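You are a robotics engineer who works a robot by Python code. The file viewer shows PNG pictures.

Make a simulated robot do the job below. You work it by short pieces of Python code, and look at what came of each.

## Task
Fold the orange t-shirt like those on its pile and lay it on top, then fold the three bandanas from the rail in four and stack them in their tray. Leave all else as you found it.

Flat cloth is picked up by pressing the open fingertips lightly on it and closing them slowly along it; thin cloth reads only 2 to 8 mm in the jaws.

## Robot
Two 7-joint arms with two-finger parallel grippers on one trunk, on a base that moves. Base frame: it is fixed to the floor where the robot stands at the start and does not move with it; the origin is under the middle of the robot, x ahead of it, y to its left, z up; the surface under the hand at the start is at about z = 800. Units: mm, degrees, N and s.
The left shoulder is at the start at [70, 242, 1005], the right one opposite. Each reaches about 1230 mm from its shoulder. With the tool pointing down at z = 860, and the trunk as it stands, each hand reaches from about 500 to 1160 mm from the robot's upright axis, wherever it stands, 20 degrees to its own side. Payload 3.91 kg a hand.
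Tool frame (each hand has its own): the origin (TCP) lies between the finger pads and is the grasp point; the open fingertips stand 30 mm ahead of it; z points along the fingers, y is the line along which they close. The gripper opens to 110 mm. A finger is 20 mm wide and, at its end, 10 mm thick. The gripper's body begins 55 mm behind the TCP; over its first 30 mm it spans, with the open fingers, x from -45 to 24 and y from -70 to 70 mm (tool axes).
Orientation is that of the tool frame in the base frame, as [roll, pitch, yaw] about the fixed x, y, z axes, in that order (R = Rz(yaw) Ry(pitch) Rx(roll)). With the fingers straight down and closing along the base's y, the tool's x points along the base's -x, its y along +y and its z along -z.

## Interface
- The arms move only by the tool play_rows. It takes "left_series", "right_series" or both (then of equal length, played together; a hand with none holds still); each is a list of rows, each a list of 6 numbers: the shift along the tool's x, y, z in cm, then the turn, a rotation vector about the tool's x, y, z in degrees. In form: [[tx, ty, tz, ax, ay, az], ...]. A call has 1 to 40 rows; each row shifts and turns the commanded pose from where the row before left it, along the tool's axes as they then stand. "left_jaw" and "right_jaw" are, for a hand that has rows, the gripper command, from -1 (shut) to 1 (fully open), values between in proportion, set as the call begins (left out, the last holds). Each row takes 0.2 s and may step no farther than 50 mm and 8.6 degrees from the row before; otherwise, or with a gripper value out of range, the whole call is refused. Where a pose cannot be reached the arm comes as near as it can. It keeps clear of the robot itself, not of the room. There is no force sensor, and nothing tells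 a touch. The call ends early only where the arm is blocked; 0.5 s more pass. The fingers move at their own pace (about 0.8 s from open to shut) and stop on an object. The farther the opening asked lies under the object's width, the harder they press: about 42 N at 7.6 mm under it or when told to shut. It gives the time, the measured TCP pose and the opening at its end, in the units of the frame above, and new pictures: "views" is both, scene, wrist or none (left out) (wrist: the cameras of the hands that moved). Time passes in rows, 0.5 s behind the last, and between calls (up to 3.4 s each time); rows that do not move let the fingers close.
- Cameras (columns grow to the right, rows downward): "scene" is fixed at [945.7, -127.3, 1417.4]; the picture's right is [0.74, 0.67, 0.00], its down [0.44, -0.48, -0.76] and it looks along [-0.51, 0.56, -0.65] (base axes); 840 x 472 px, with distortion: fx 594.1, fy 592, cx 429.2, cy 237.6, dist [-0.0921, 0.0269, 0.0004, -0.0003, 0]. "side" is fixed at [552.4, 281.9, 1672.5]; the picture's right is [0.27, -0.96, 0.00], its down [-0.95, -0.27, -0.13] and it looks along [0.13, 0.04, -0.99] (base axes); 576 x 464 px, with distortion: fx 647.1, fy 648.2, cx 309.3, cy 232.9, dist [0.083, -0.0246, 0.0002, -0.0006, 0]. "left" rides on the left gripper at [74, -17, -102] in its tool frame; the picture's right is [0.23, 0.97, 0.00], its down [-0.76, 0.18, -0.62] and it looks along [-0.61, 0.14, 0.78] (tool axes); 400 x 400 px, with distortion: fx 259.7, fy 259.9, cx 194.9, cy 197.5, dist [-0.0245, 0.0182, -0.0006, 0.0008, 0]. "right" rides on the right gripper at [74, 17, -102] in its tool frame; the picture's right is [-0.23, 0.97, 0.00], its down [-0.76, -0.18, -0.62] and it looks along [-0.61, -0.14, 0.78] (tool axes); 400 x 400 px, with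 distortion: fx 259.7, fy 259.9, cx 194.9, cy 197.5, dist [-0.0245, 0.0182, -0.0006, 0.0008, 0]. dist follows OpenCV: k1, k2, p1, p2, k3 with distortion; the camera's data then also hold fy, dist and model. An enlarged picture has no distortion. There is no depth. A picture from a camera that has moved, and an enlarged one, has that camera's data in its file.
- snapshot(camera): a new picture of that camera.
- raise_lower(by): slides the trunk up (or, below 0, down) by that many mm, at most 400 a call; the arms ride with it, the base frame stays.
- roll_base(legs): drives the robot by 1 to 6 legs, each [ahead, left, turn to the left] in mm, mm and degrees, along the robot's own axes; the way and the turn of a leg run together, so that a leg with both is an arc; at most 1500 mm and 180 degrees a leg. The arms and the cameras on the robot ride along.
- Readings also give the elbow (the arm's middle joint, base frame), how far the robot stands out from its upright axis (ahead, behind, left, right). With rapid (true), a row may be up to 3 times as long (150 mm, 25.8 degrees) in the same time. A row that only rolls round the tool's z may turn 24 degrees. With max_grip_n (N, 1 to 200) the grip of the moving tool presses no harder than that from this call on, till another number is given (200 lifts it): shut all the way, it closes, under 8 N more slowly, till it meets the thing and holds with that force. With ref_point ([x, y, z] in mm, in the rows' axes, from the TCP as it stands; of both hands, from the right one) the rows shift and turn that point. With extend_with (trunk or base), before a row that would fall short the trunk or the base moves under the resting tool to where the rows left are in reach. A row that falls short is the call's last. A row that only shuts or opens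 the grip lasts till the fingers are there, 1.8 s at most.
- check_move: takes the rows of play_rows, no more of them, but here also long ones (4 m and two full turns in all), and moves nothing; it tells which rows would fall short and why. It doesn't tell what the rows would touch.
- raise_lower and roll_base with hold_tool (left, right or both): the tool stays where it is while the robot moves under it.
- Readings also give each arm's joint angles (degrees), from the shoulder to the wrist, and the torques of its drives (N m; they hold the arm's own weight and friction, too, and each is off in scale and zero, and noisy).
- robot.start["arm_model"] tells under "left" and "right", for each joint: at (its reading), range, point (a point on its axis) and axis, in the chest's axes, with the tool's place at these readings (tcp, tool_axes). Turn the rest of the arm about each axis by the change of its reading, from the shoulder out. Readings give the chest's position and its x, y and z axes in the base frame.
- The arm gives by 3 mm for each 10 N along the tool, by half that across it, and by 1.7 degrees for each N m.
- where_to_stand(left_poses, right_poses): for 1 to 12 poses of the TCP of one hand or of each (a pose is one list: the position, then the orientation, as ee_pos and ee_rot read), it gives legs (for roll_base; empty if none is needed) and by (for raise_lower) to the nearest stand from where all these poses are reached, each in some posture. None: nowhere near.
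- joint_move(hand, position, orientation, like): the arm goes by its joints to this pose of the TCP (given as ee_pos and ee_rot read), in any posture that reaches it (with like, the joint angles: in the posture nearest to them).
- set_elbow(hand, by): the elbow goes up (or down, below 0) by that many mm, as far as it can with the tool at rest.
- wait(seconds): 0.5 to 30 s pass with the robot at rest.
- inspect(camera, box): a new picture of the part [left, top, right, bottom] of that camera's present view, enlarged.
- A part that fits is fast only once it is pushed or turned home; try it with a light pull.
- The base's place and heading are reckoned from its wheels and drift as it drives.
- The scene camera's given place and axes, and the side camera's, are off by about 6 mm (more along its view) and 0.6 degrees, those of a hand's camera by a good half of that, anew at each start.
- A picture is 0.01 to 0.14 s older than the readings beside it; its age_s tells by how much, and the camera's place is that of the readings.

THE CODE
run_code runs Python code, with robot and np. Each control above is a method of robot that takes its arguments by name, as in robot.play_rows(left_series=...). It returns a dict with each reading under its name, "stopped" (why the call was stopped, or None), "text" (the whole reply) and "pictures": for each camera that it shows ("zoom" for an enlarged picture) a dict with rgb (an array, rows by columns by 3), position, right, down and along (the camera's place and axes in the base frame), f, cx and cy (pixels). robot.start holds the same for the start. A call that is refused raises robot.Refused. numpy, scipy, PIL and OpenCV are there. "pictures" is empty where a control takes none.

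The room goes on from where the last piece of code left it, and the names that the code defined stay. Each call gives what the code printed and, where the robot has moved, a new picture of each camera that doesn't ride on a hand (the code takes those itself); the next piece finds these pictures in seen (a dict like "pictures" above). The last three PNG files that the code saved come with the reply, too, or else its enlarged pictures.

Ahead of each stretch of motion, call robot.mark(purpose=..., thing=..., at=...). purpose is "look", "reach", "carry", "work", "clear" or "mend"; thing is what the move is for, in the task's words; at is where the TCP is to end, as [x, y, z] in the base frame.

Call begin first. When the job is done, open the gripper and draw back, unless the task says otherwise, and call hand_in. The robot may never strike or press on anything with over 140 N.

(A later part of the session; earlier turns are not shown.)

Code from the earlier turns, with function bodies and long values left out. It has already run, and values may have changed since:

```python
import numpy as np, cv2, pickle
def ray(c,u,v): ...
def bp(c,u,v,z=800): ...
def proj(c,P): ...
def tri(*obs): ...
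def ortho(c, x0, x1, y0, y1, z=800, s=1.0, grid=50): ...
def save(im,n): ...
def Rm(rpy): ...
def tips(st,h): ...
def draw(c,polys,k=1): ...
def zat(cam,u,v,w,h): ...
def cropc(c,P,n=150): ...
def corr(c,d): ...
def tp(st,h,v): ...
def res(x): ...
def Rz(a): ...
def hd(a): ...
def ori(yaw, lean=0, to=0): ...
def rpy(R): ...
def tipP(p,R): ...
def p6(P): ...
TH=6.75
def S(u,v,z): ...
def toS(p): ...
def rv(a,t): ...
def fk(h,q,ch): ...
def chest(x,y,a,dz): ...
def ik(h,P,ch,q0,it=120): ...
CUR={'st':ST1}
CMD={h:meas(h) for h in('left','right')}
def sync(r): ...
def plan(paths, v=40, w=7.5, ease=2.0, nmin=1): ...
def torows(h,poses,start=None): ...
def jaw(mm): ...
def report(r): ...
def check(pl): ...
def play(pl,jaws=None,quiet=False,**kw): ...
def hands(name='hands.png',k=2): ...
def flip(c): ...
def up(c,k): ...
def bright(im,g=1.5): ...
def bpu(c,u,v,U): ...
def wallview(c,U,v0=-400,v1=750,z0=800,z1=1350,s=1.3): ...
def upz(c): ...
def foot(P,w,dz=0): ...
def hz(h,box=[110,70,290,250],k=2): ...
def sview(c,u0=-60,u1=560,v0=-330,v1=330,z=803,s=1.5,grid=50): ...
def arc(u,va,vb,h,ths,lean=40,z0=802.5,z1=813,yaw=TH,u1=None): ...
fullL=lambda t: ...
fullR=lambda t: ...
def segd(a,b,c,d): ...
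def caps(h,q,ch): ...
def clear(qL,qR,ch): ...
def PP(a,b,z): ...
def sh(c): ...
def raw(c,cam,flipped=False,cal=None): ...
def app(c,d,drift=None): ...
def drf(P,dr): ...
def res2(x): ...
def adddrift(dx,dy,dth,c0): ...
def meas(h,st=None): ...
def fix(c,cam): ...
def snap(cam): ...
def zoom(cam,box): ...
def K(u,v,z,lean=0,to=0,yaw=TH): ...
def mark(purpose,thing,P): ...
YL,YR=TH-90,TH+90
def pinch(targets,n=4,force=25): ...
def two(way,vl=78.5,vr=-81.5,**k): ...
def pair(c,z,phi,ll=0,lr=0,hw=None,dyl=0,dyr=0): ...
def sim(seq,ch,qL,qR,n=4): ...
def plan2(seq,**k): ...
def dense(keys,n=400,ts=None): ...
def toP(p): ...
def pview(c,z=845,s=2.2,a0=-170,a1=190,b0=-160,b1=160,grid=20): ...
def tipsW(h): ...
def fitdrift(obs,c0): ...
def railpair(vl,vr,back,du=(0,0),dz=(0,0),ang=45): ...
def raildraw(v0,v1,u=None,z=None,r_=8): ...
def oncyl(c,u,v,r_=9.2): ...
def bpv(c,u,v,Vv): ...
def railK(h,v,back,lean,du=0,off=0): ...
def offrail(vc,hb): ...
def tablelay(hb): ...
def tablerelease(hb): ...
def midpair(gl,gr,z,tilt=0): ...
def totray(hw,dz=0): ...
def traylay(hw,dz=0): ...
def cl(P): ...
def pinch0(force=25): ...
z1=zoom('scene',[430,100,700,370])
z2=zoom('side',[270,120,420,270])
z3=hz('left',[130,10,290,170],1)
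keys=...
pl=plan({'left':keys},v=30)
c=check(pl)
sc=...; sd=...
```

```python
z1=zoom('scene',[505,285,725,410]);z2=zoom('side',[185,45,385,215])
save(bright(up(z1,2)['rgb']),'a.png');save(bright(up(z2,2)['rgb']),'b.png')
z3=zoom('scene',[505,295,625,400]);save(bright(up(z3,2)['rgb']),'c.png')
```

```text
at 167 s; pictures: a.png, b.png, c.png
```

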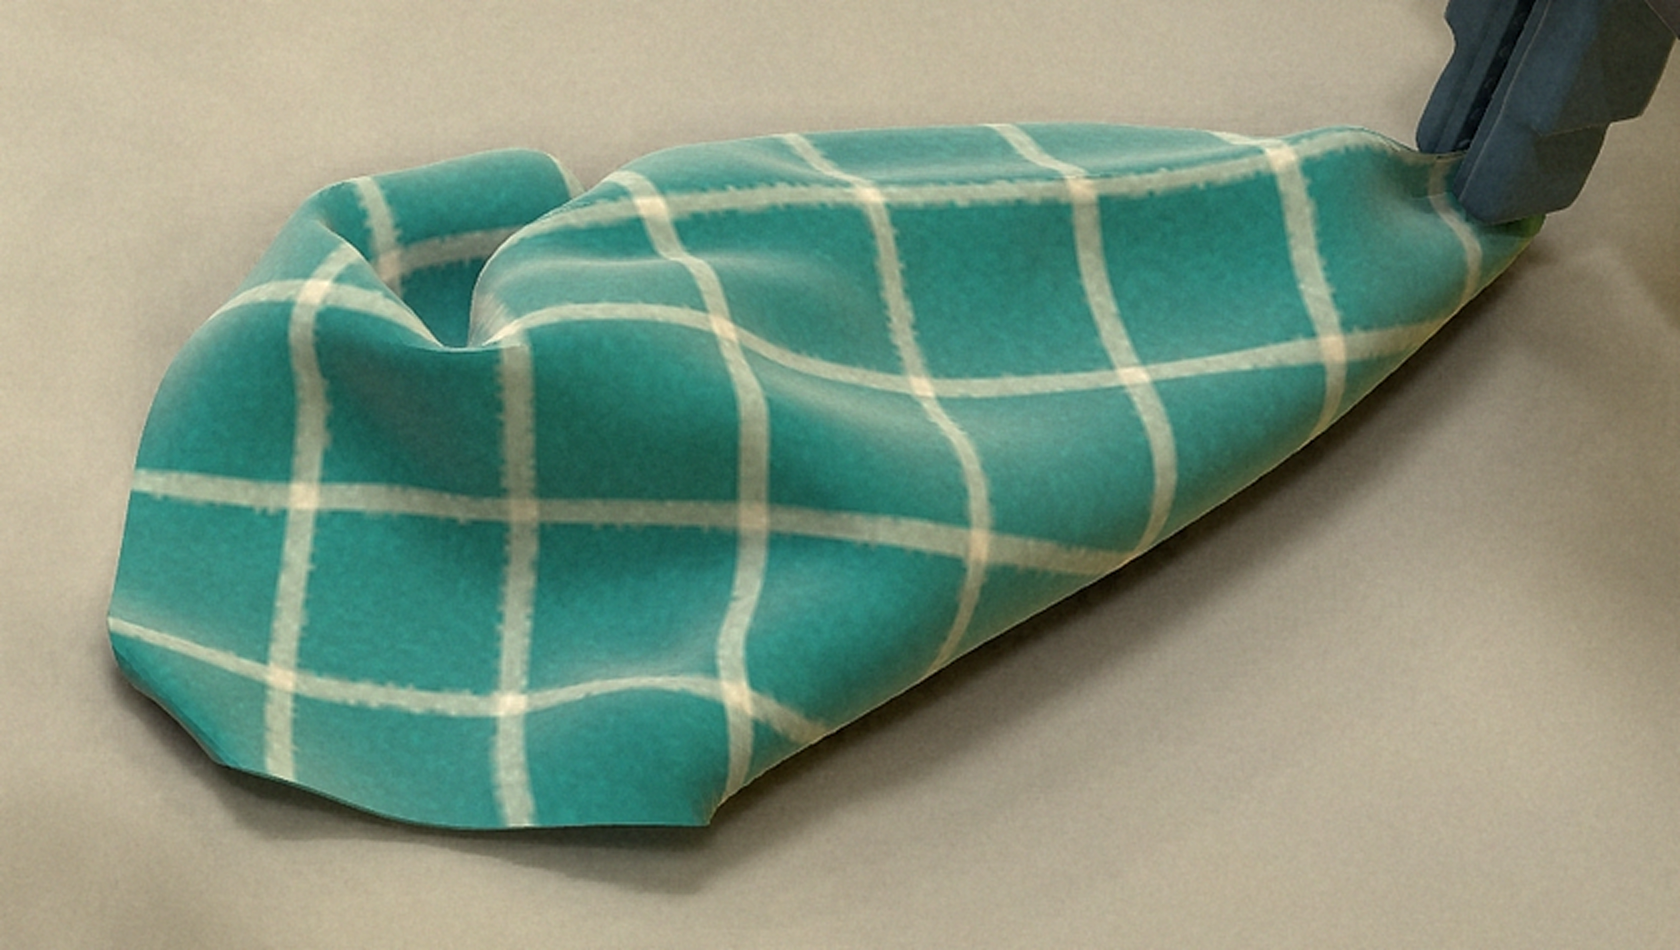

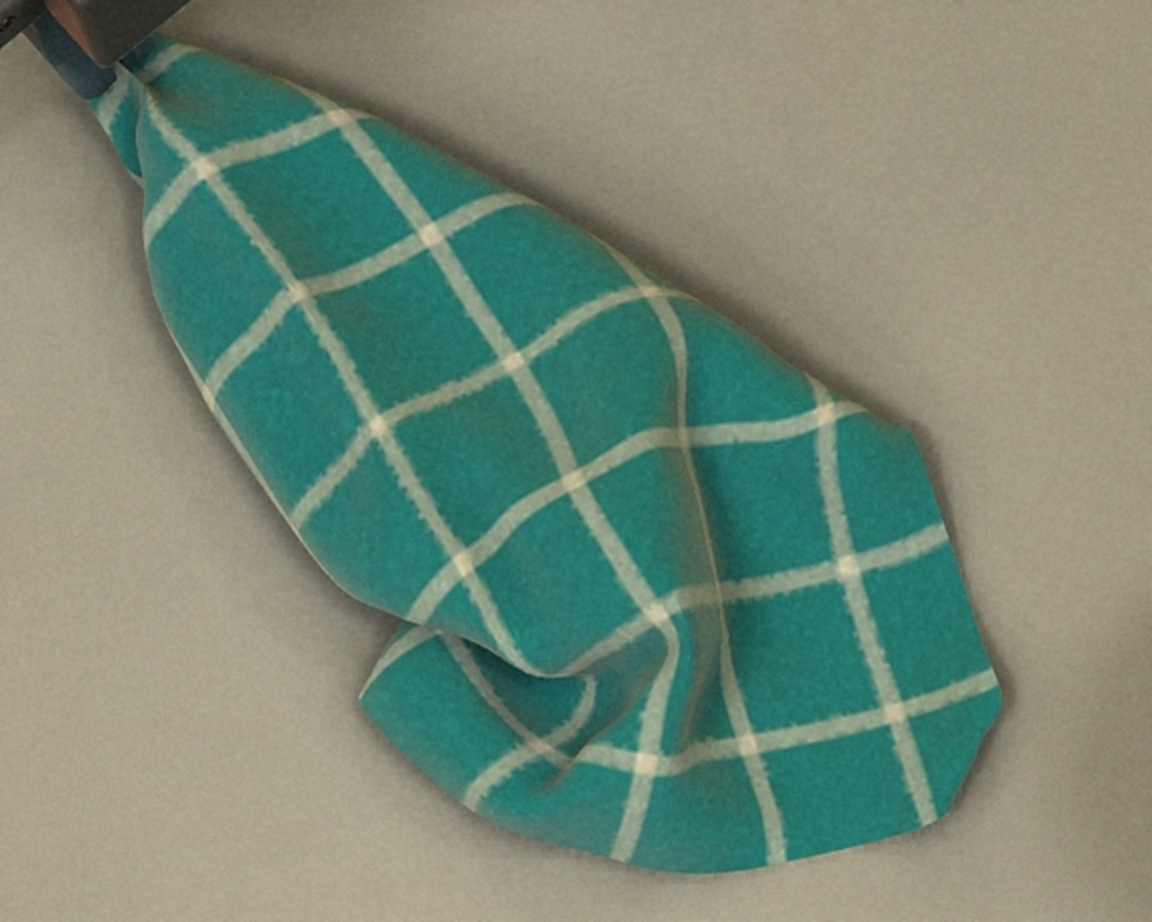

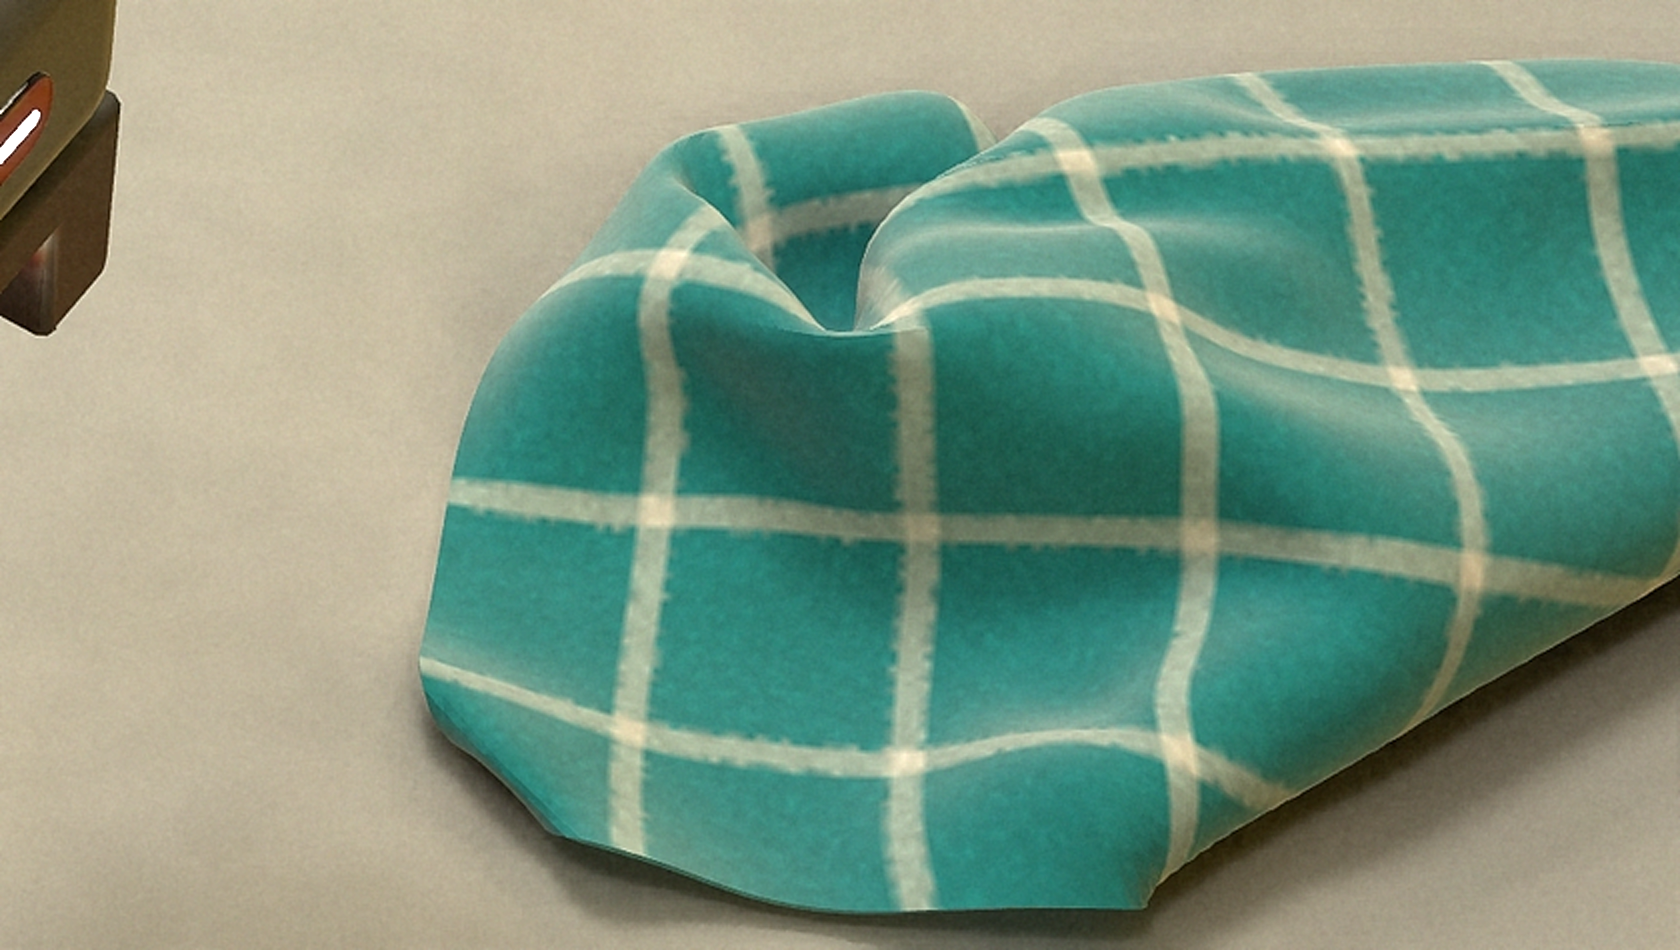

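```python
keys=[K(412,196,826,8,TH+225,YL-43),K(455,238,832,16,TH+225,YL-45)]
pl=plan({'left':keys},v=20)
c=check(pl)
if 'every row' in c['text']:
    mark('mend','teal bandana',keys[-1])
    play(pl)
    z1=zoom('scene',[540,265,790,405]);z2=zoom('side',[130,0,370,195])
    save(bright(up(z1,2)['rgb']),'a.png');save(bright(up(z2,2)['rgb']),'b.png')
```

```text
8 rows: every row is in reach
t 169.2 stopped None
  left tip [925.3 619.9 832. ] err [0.9 0.3 0.1] 0.2 w 2.0 q [  86.    5. -123.   69.   79.  -57.  -85.] elb [495.0, 779.0, 1313.0]
  right tip [ 734.8   64.2 1018.8] err [ 1.4 -1.2 -1.2] 0.3 w 40.2 q [ 64.  92. -83. 136.  76. -76. -22.] elb [573.0, -386.0, 1372.0]
at 169 s; pictures: scene, side, a.png, b.png
```

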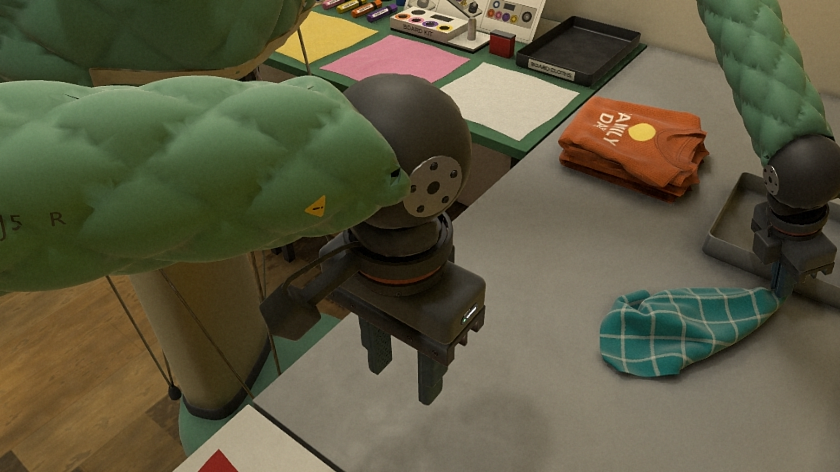

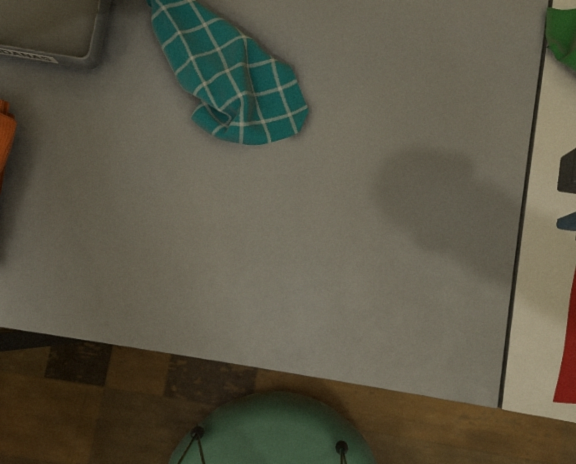

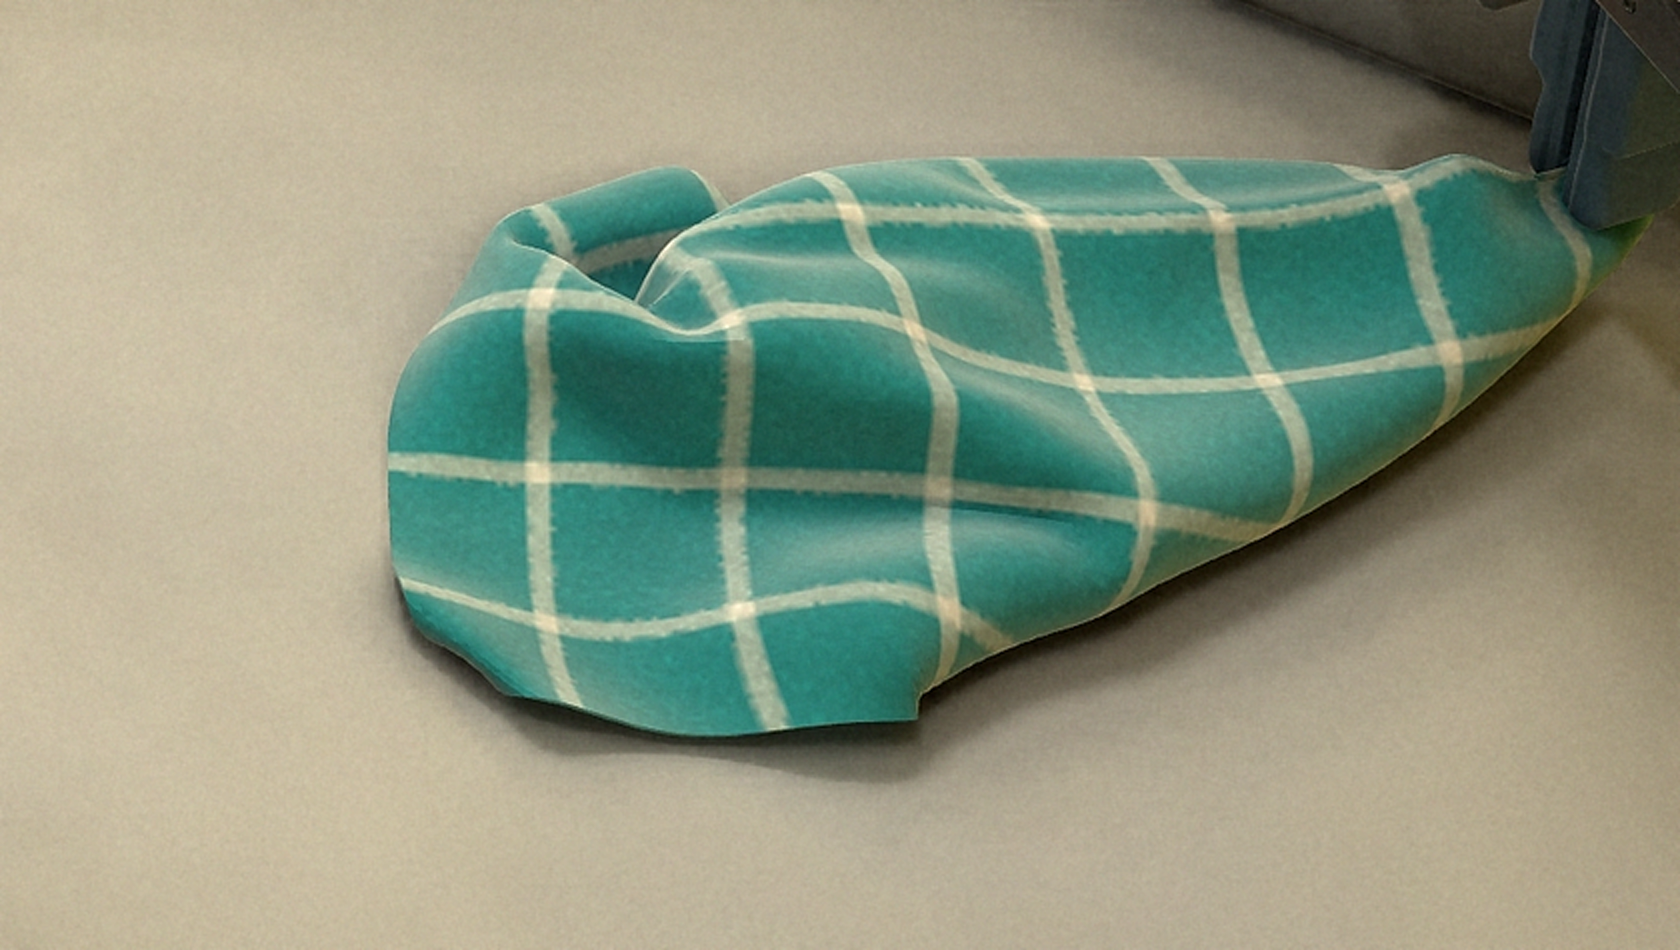

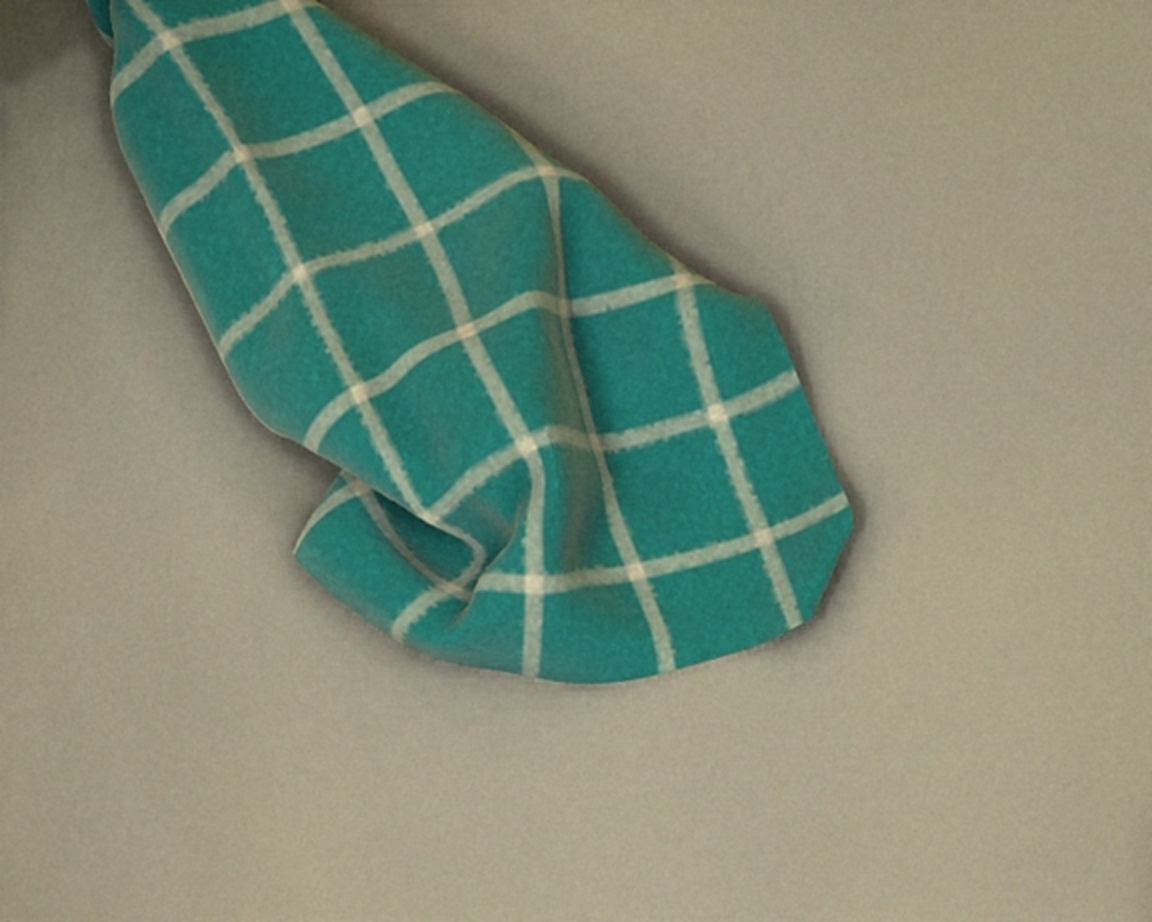

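```python
z1=up(zoom('scene',[590,282,680,342]),1.5);z2=up(zoom('side',[182,85,272,157]),2)
save(bright(z1['rgb']),'a.png');save(bright(z2['rgb']),'b.png')
```

```text
at 169 s; pictures: a.png, b.png
```

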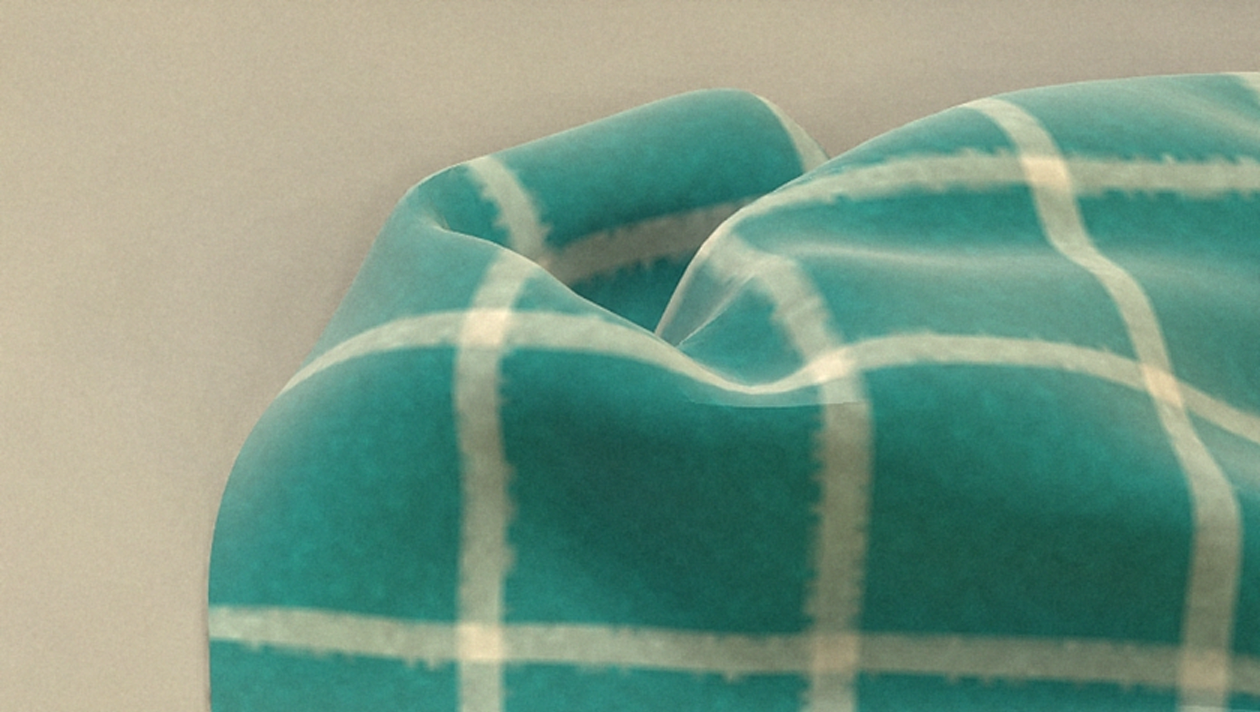

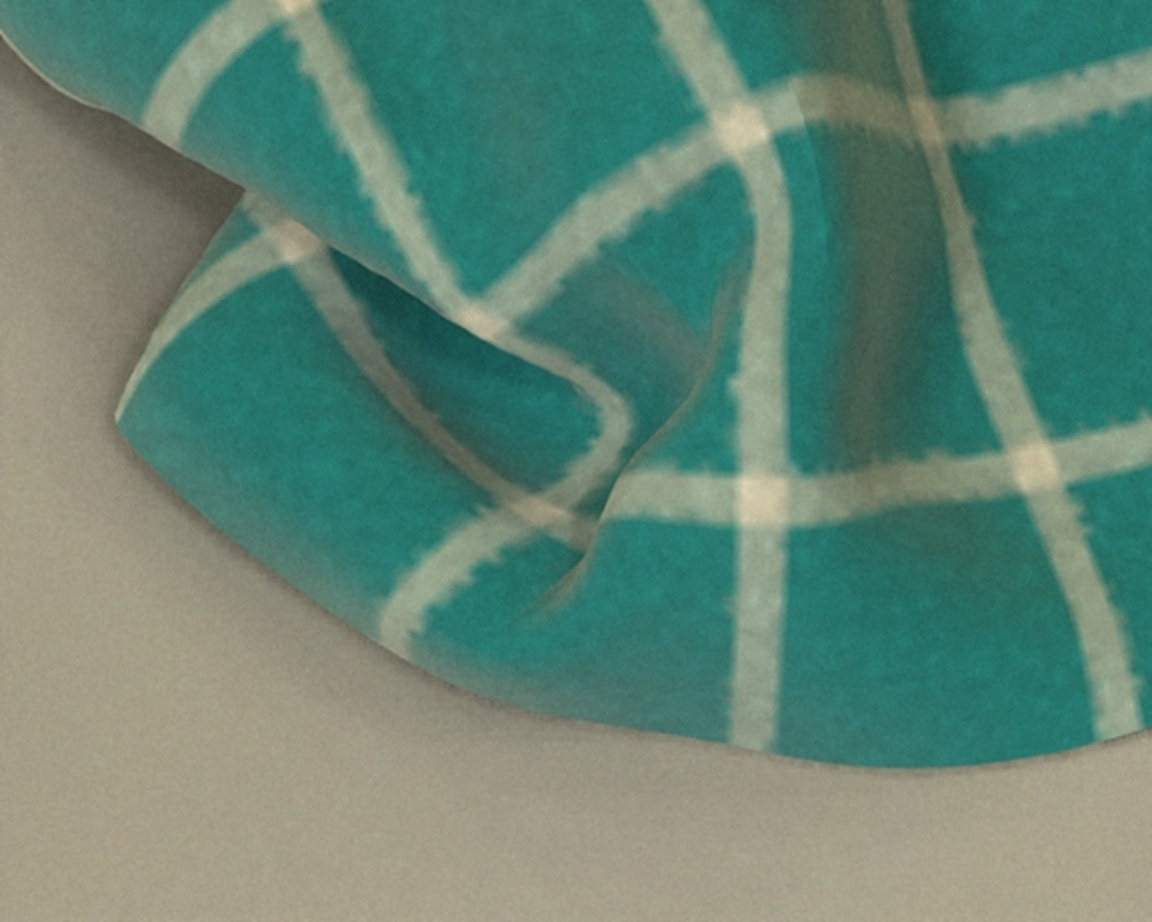

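```python
pts={'c7':((545,262),(535,508)),'c_end':((478,163),(398,615)),'5-7':((485,328),(762,500)),'6-7':((480,642),(1035,467)),'5-6':((835,368),(742,127)),'c6':((735,245),(482,322)),'c5':((1045,172),(292,3)),'5end':((285,392),(752,745)),'6end':((210,620),(1120,735)),'3end':((765,98),(135,385))}
for k,(a,b) in pts.items():
    p,e=tri((z1,*a),(z2,*b));print(k,toS(p).round(1),e)
```

```text
c7 [282.8 103.6 813.6] [0.0, 0.0]
c_end [269.6 116.3 811.7] [0.1, 0.1]
5-7 [283.5  77.9 825.6] [0.6, 0.6]
6-7 [298.   53.1 803.4] [0.5, 0.5]
5-6 [319.7  85.2 836. ] [0.4, 0.4]
c6 [300.5 111.7 820.8] [0.8, 0.8]
c5 [327.8 135.2 830.5] [0.2, 0.2]
5end [263.8  78.2 800.8] [0.5, 0.5]
6end [271.   39.5 801.3] [0.4, 0.4]
3end [292.2 149.9 808.6] [1.6, 1.6]
at 169 s; pictures: none, as the robot has not moved
```

```python
G=(278.5,110.5);YG=TH-22
keys=[K(225,-70,965,yaw=TH+35),K(265,90,890,yaw=YG+8),K(G[0]-2,G[1]+1,842,yaw=YG)]
pl=plan({'right':keys},v=40,w=8)
c=check(pl)
if 'every row' in c['text']:
    mark('mend','teal bandana',K(*G,801,yaw=YG))
    play(pl,{'right':32})
    z=hz('right',[110,50,290,230],2)
    save(bright(draw(z,foot(K(*G,812,yaw=YG),32)+cl(K(*G,812,yaw=YG))),1.6),'a.png')
    z2=up(zoom('side',[172,75,282,167]),2);save(bright(z2['rgb']),'b.png')
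```

```text
17 rows: every row is in reach
t 173.2 stopped None
  left tip [925.3 619.4 832.1] err [ 0.9 -0.2  0.2] 0.2 w 2.0 q [  86.    5. -123.   69.   79.  -57.  -84.] elb [495.0, 779.0, 1315.0]
  right tip [762.2 472.5 841.7] err [ 0.1 -0.8 -0.3] 0.4 w 32.4 q [ 55.  40. -80. 106.  61. -85. 109.] elb [762.0, -19.0, 1130.0]
at 173 s; pictures: scene, side, a.png, b.png
```

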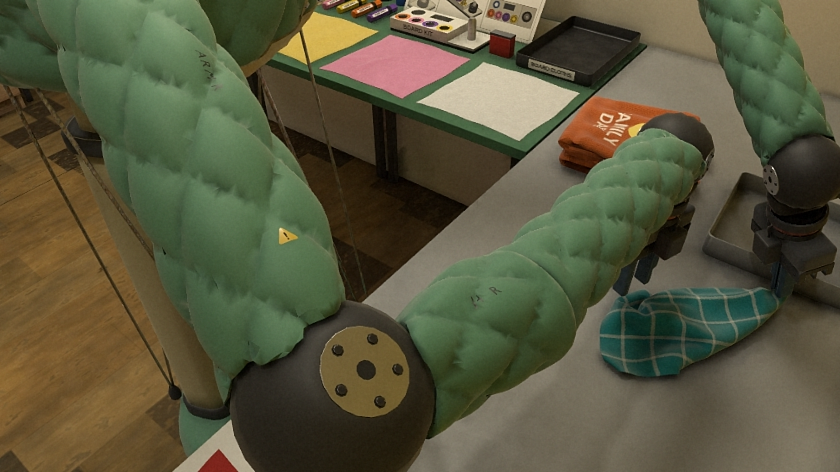

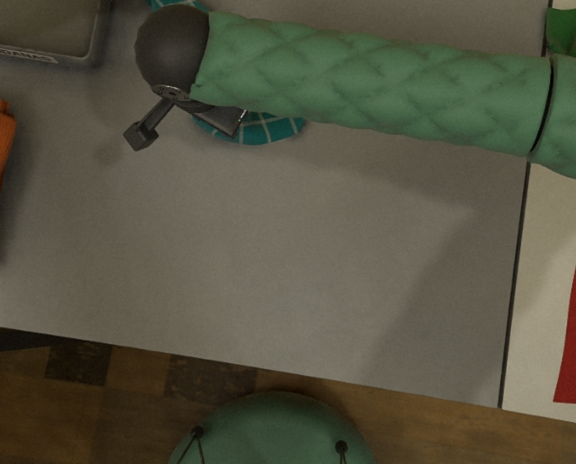

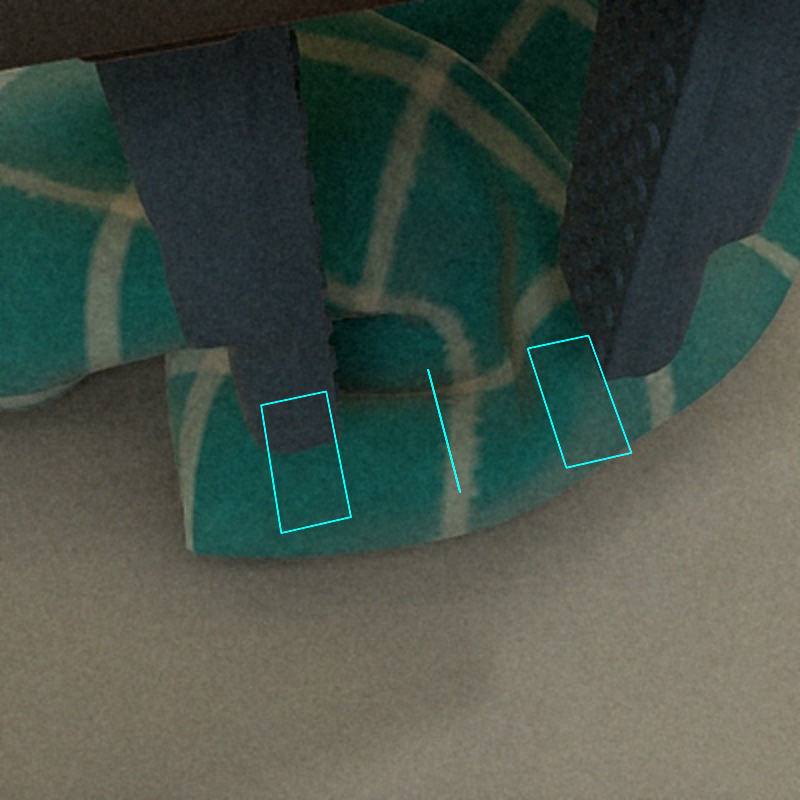

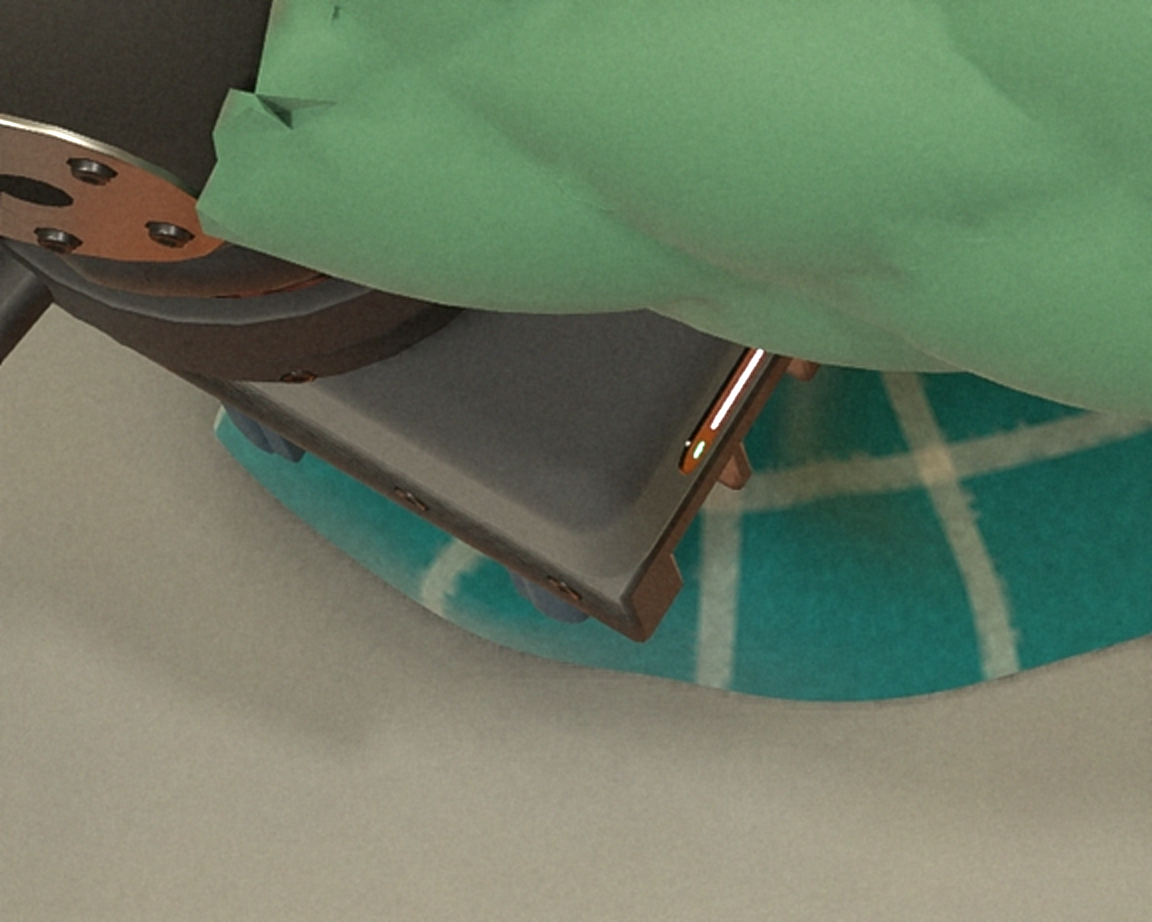

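```python
G=(277.8,108.5)
pl=plan({'right':[K(G[0]-2,G[1]+1,815,yaw=YG-3),K(*G,803,yaw=YG-3)]},v=12,ease=1.5)
play(pl)
z=hz('right',[110,70,290,250],2)
P=K(*G,802,yaw=YG-3)
save(bright(draw(z,cl(P)),1.8),'a.png')
z1=up(zoom('scene',[580,262,700,352]),1.5);save(bright(z1['rgb']),'b.png')
```

```text
t 174.6 stopped None
  left tip [925.5 619.7 831.8] err [ 1.   0.1 -0.1] 0.3 w 2.0 q [  86.    5. -123.   69.   79.  -57.  -84.] elb [495.0, 779.0, 1314.0]
  right tip [764.2 469.7 802.6] err [ 0.5 -0.7 -0.4] 0.3 w 32.4 q [ 53.  40. -80. 103.  59. -83. 111.] elb [752.0, -18.0, 1112.0]
at 175 s; pictures: scene, side, a.png, b.png
```

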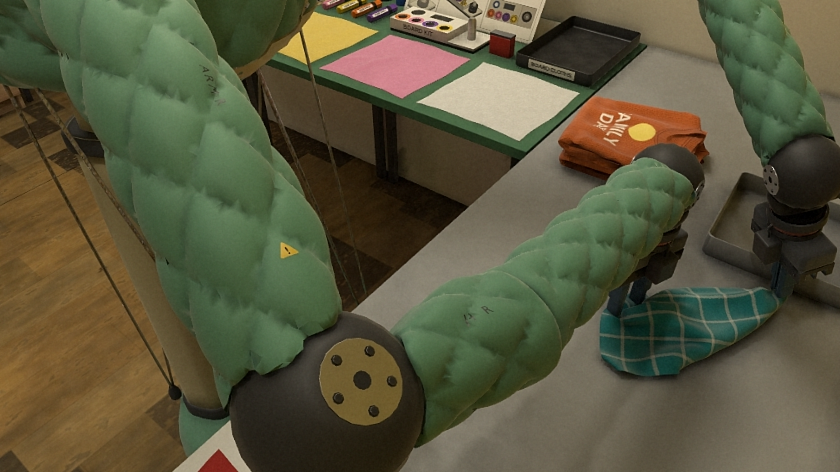

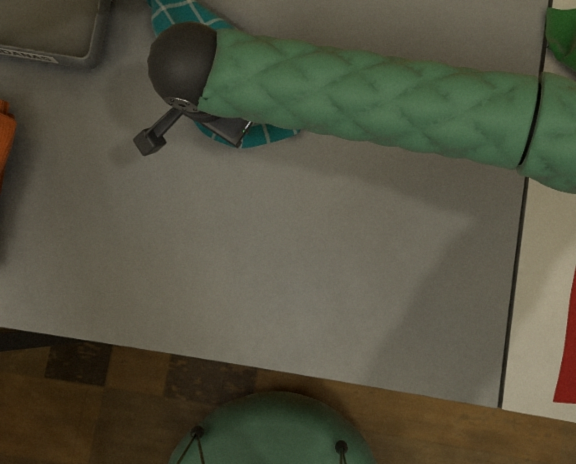

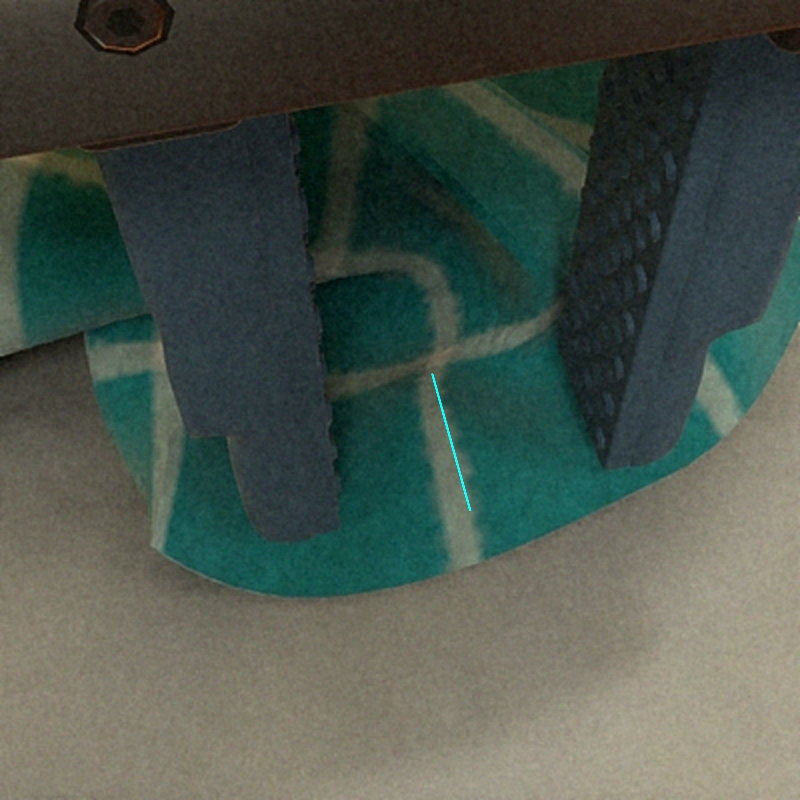

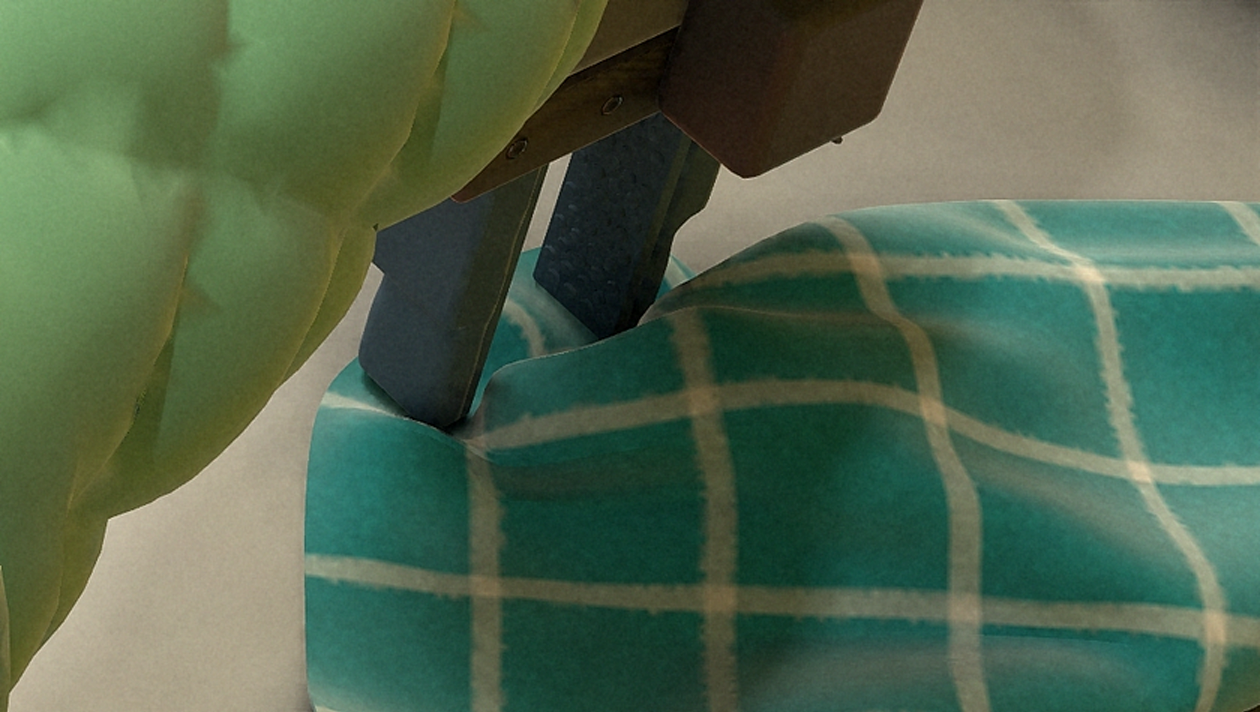

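```python
play(plan({'right':[K(*G,800.0,yaw=YG-3)]},v=3,ease=.5),quiet=True)
pinch({'right':K(*G,799.8,yaw=YG-3)})
z=hz('right',[110,70,290,250],2)
save(bright(z['rgb'],1.8),'a.png')
z1=up(zoom('scene',[580,262,700,352]),1.5);save(bright(z1['rgb']),'b.png')
```

```text
t 178.0 stopped None
  left tip [925.4 619.7 831.9] err [ 0.9  0.1 -0. ] 0.3 w 2.0 q [  86.    5. -123.   69.   79.  -57.  -85.] elb [495.0, 778.0, 1314.0]
  right tip [764.8 470.6 801.8] err [1.  0.2 2. ] 0.4 w 2.3 q [ 53.  40. -80. 103.  58. -82. 111.] elb [753.0, -17.0, 1114.0]
t 178.7 stopped None
  left tip [925.5 619.7 831.8] err [ 1.   0.1 -0.1] 0.3 w 2.0 q [  86.    5. -123.   69.   79.  -57.  -85.] elb [495.0, 778.0, 1314.0]
  right tip [764.6 470.4 801.8] err [ 0.8 -0.2  2. ] 0.6 w 2.0 q [ 53.  40. -80. 103.  58. -82. 111.] elb [753.0, -18.0, 1114.0]
at 179 s; pictures: scene, side, a.png, b.png
```

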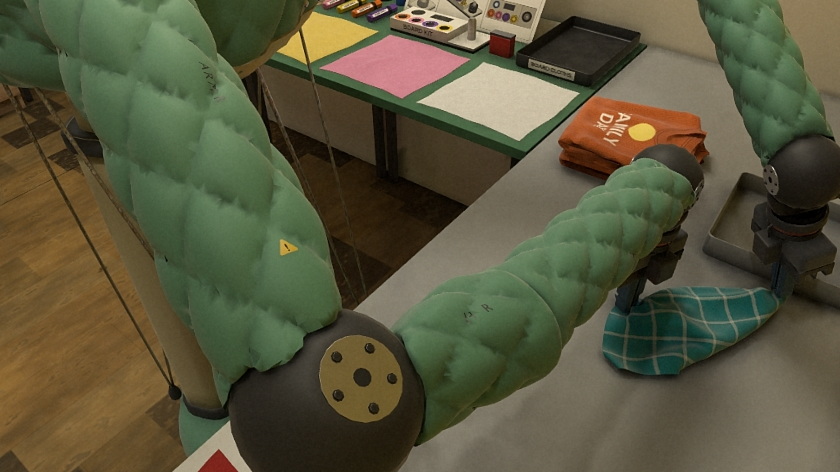

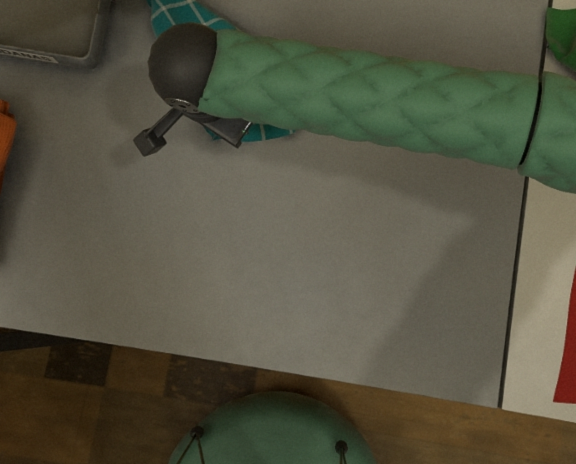

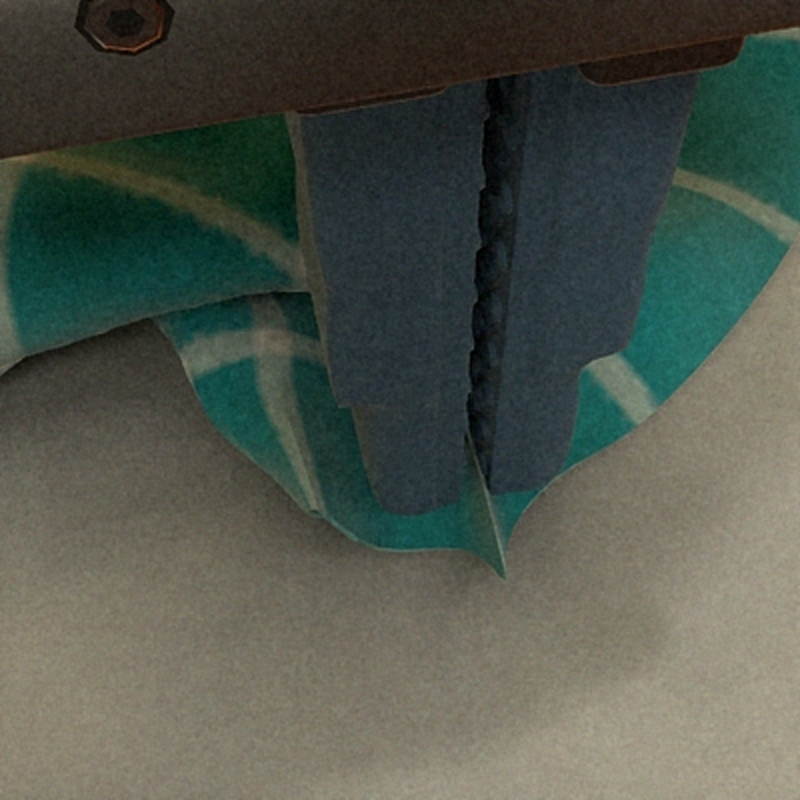

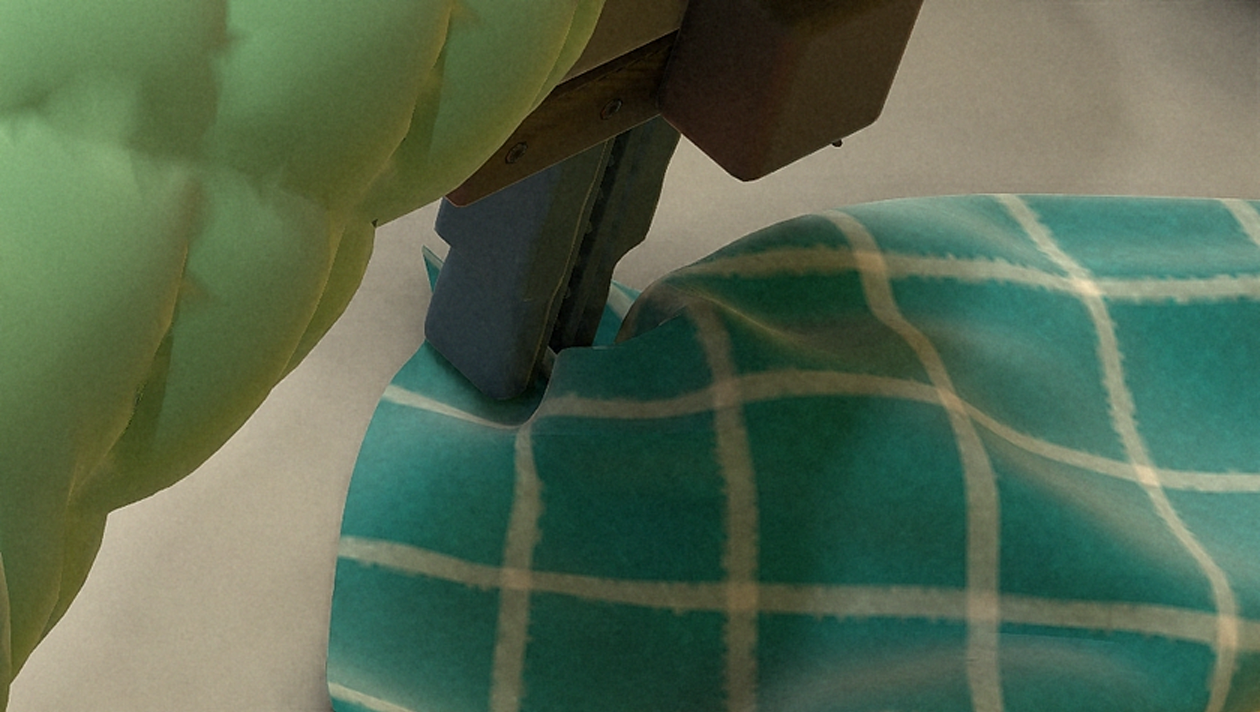

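```python
hb=126
def tablelay2(hb,uc,vc): return [pair(S(uc,vc+78,0),920,TH,25,25,hw=hb),pair(S(uc,vc+18,0),870,TH,33,33,hw=hb),pair(S(uc,vc-28,0),830,TH,40,40,hw=hb),pair(S(uc,vc-55,0),813,TH,40,40,hw=hb)]
lift=[(K(440,236,865,12,TH+220,YL-48),K(272,106,835,yaw=TH-5)),pair(S(320,190,0),930,TH+30,0,0,hw=120),pair(S(260,225,0),1000,TH+10,10,10,hw=hb)]
seq=lift+[pair(S(240,248,0),955,TH,20,20,hw=hb)]+tablelay2(hb,240,150)
c=check(plan2(seq,v=40,w=8))
qL=np.array(CUR['st']['left_joint angles']);qR=np.array(CUR['st']['right_joint angles'])
sim(seq,chest(101,248,30.3,369),qL,qR)
```

```text
20 rows: every row is in reach
   [ 74.  10. -99.  70.  67. -72. -95.] 0 0 [ 454.  806. 1225.] [ 59.  41. -85. 105.  63. -81.  93.] 0 0 [ 769.  -24. 1152.] clear 66
   [  76.   13.  -93.   70.   79.  -80. -115.] 0 0 [ 443.  828. 1244.] [ 70.  41. -92. 114.  70. -83.  69.] 0 0 [ 800.   -1. 1224.] clear 118
   [  85.   14. -100.   80.   81.  -86. -126.] 0 0 [ 449.  843. 1322.] [ 72.  36. -89. 121.  71. -80.  99.] 0 0 [ 806.   45. 1231.] clear 100
   [  85.   12. -107.   82.   74.  -87. -130.] 0 0 [ 461.  827. 1318.] [ 61.  34. -84. 121.  58. -74. 109.] 0 0 [ 777.   49. 1150.] clear 89
   [  83.    8. -109.   79.   71.  -89. -127.] 0 0 [ 480.  797. 1297.] [ 52.  37. -79. 122.  52. -70. 105.] 0 0 [ 746.   -1. 1100.] clear 96
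   [  79.   -0. -111.   73.   66.  -94. -124.] 0 0 [ 514.  724. 1255.] [ 39.  45. -73. 124.  46. -59.  97.] 0 0 [ 693. -102. 1065.] clear 107
   [  74.   -8. -112.   65.   60.  -99. -123.] 0 0 [ 529.  656. 1211.] [ 29.  50. -67. 123.  45. -46.  90.] 0 0 [ 647. -172. 1055.] clear 105
   [  71.  -10. -111.   61.   58.  -99. -124.] 0 0 [ 529.  630. 1189.] [ 24.  52. -64. 123.  46. -45.  86.] 0 0 [ 627. -198. 1053.] clear 103
at 179 s; pictures: scene, side
```

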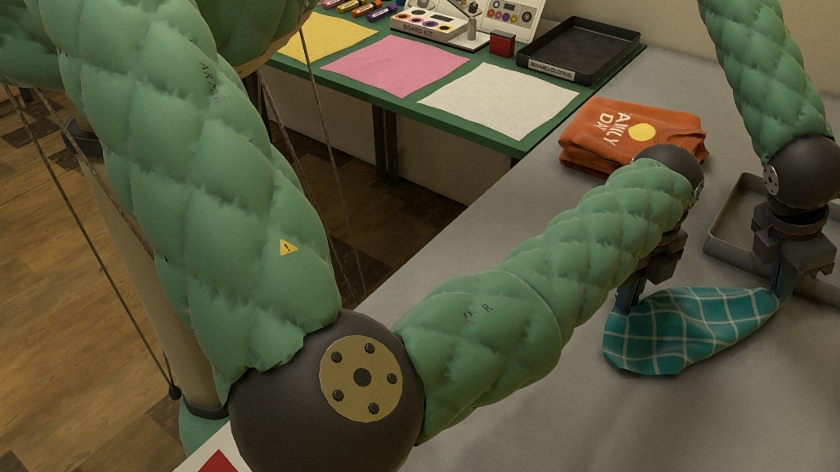

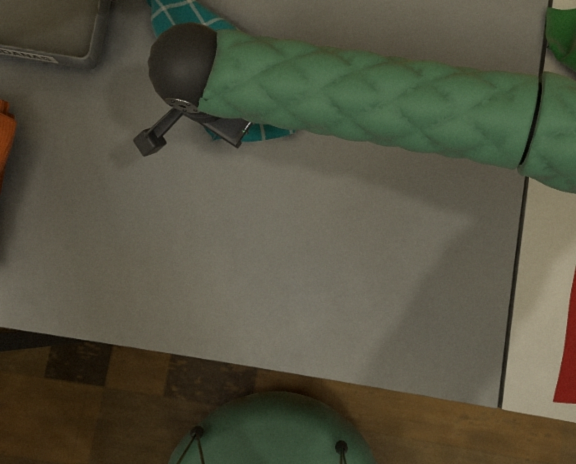

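```python
lift=[(K(442,234,865,12,TH+220,YL-48),K(270,104,835,yaw=TH-2)),pair(S(320,180,0),925,TH+30,0,0,hw=121),pair(S(250,205,0),975,TH+4,14,14,hw=hb)]
pl=plan2(lift,v=35,w=8)
c=check(pl)
if 'every row' in c['text']:
    mark('mend','teal bandana',lift[-1][0])
    play(pl)
    hands('a.png')
```

```text
13 rows: every row is in reach
t 182.3 stopped None
  left tip [849.4 585.7 975. ] err [ 0.9 -0.7 -0. ] 0.3 w 2.0 q [  96.    8. -119.   83.   91.  -75. -124.] elb [480.0, 804.0, 1415.0]
  right tip [601.8 538.3 975. ] err [ 0.8 -1.  -0. ] 0.1 w 2.0 q [ 59.  36. -78. 125.  62. -84. 103.] elb [775.0, 24.0, 1144.0]
at 183 s; pictures: scene, side, a.png
```

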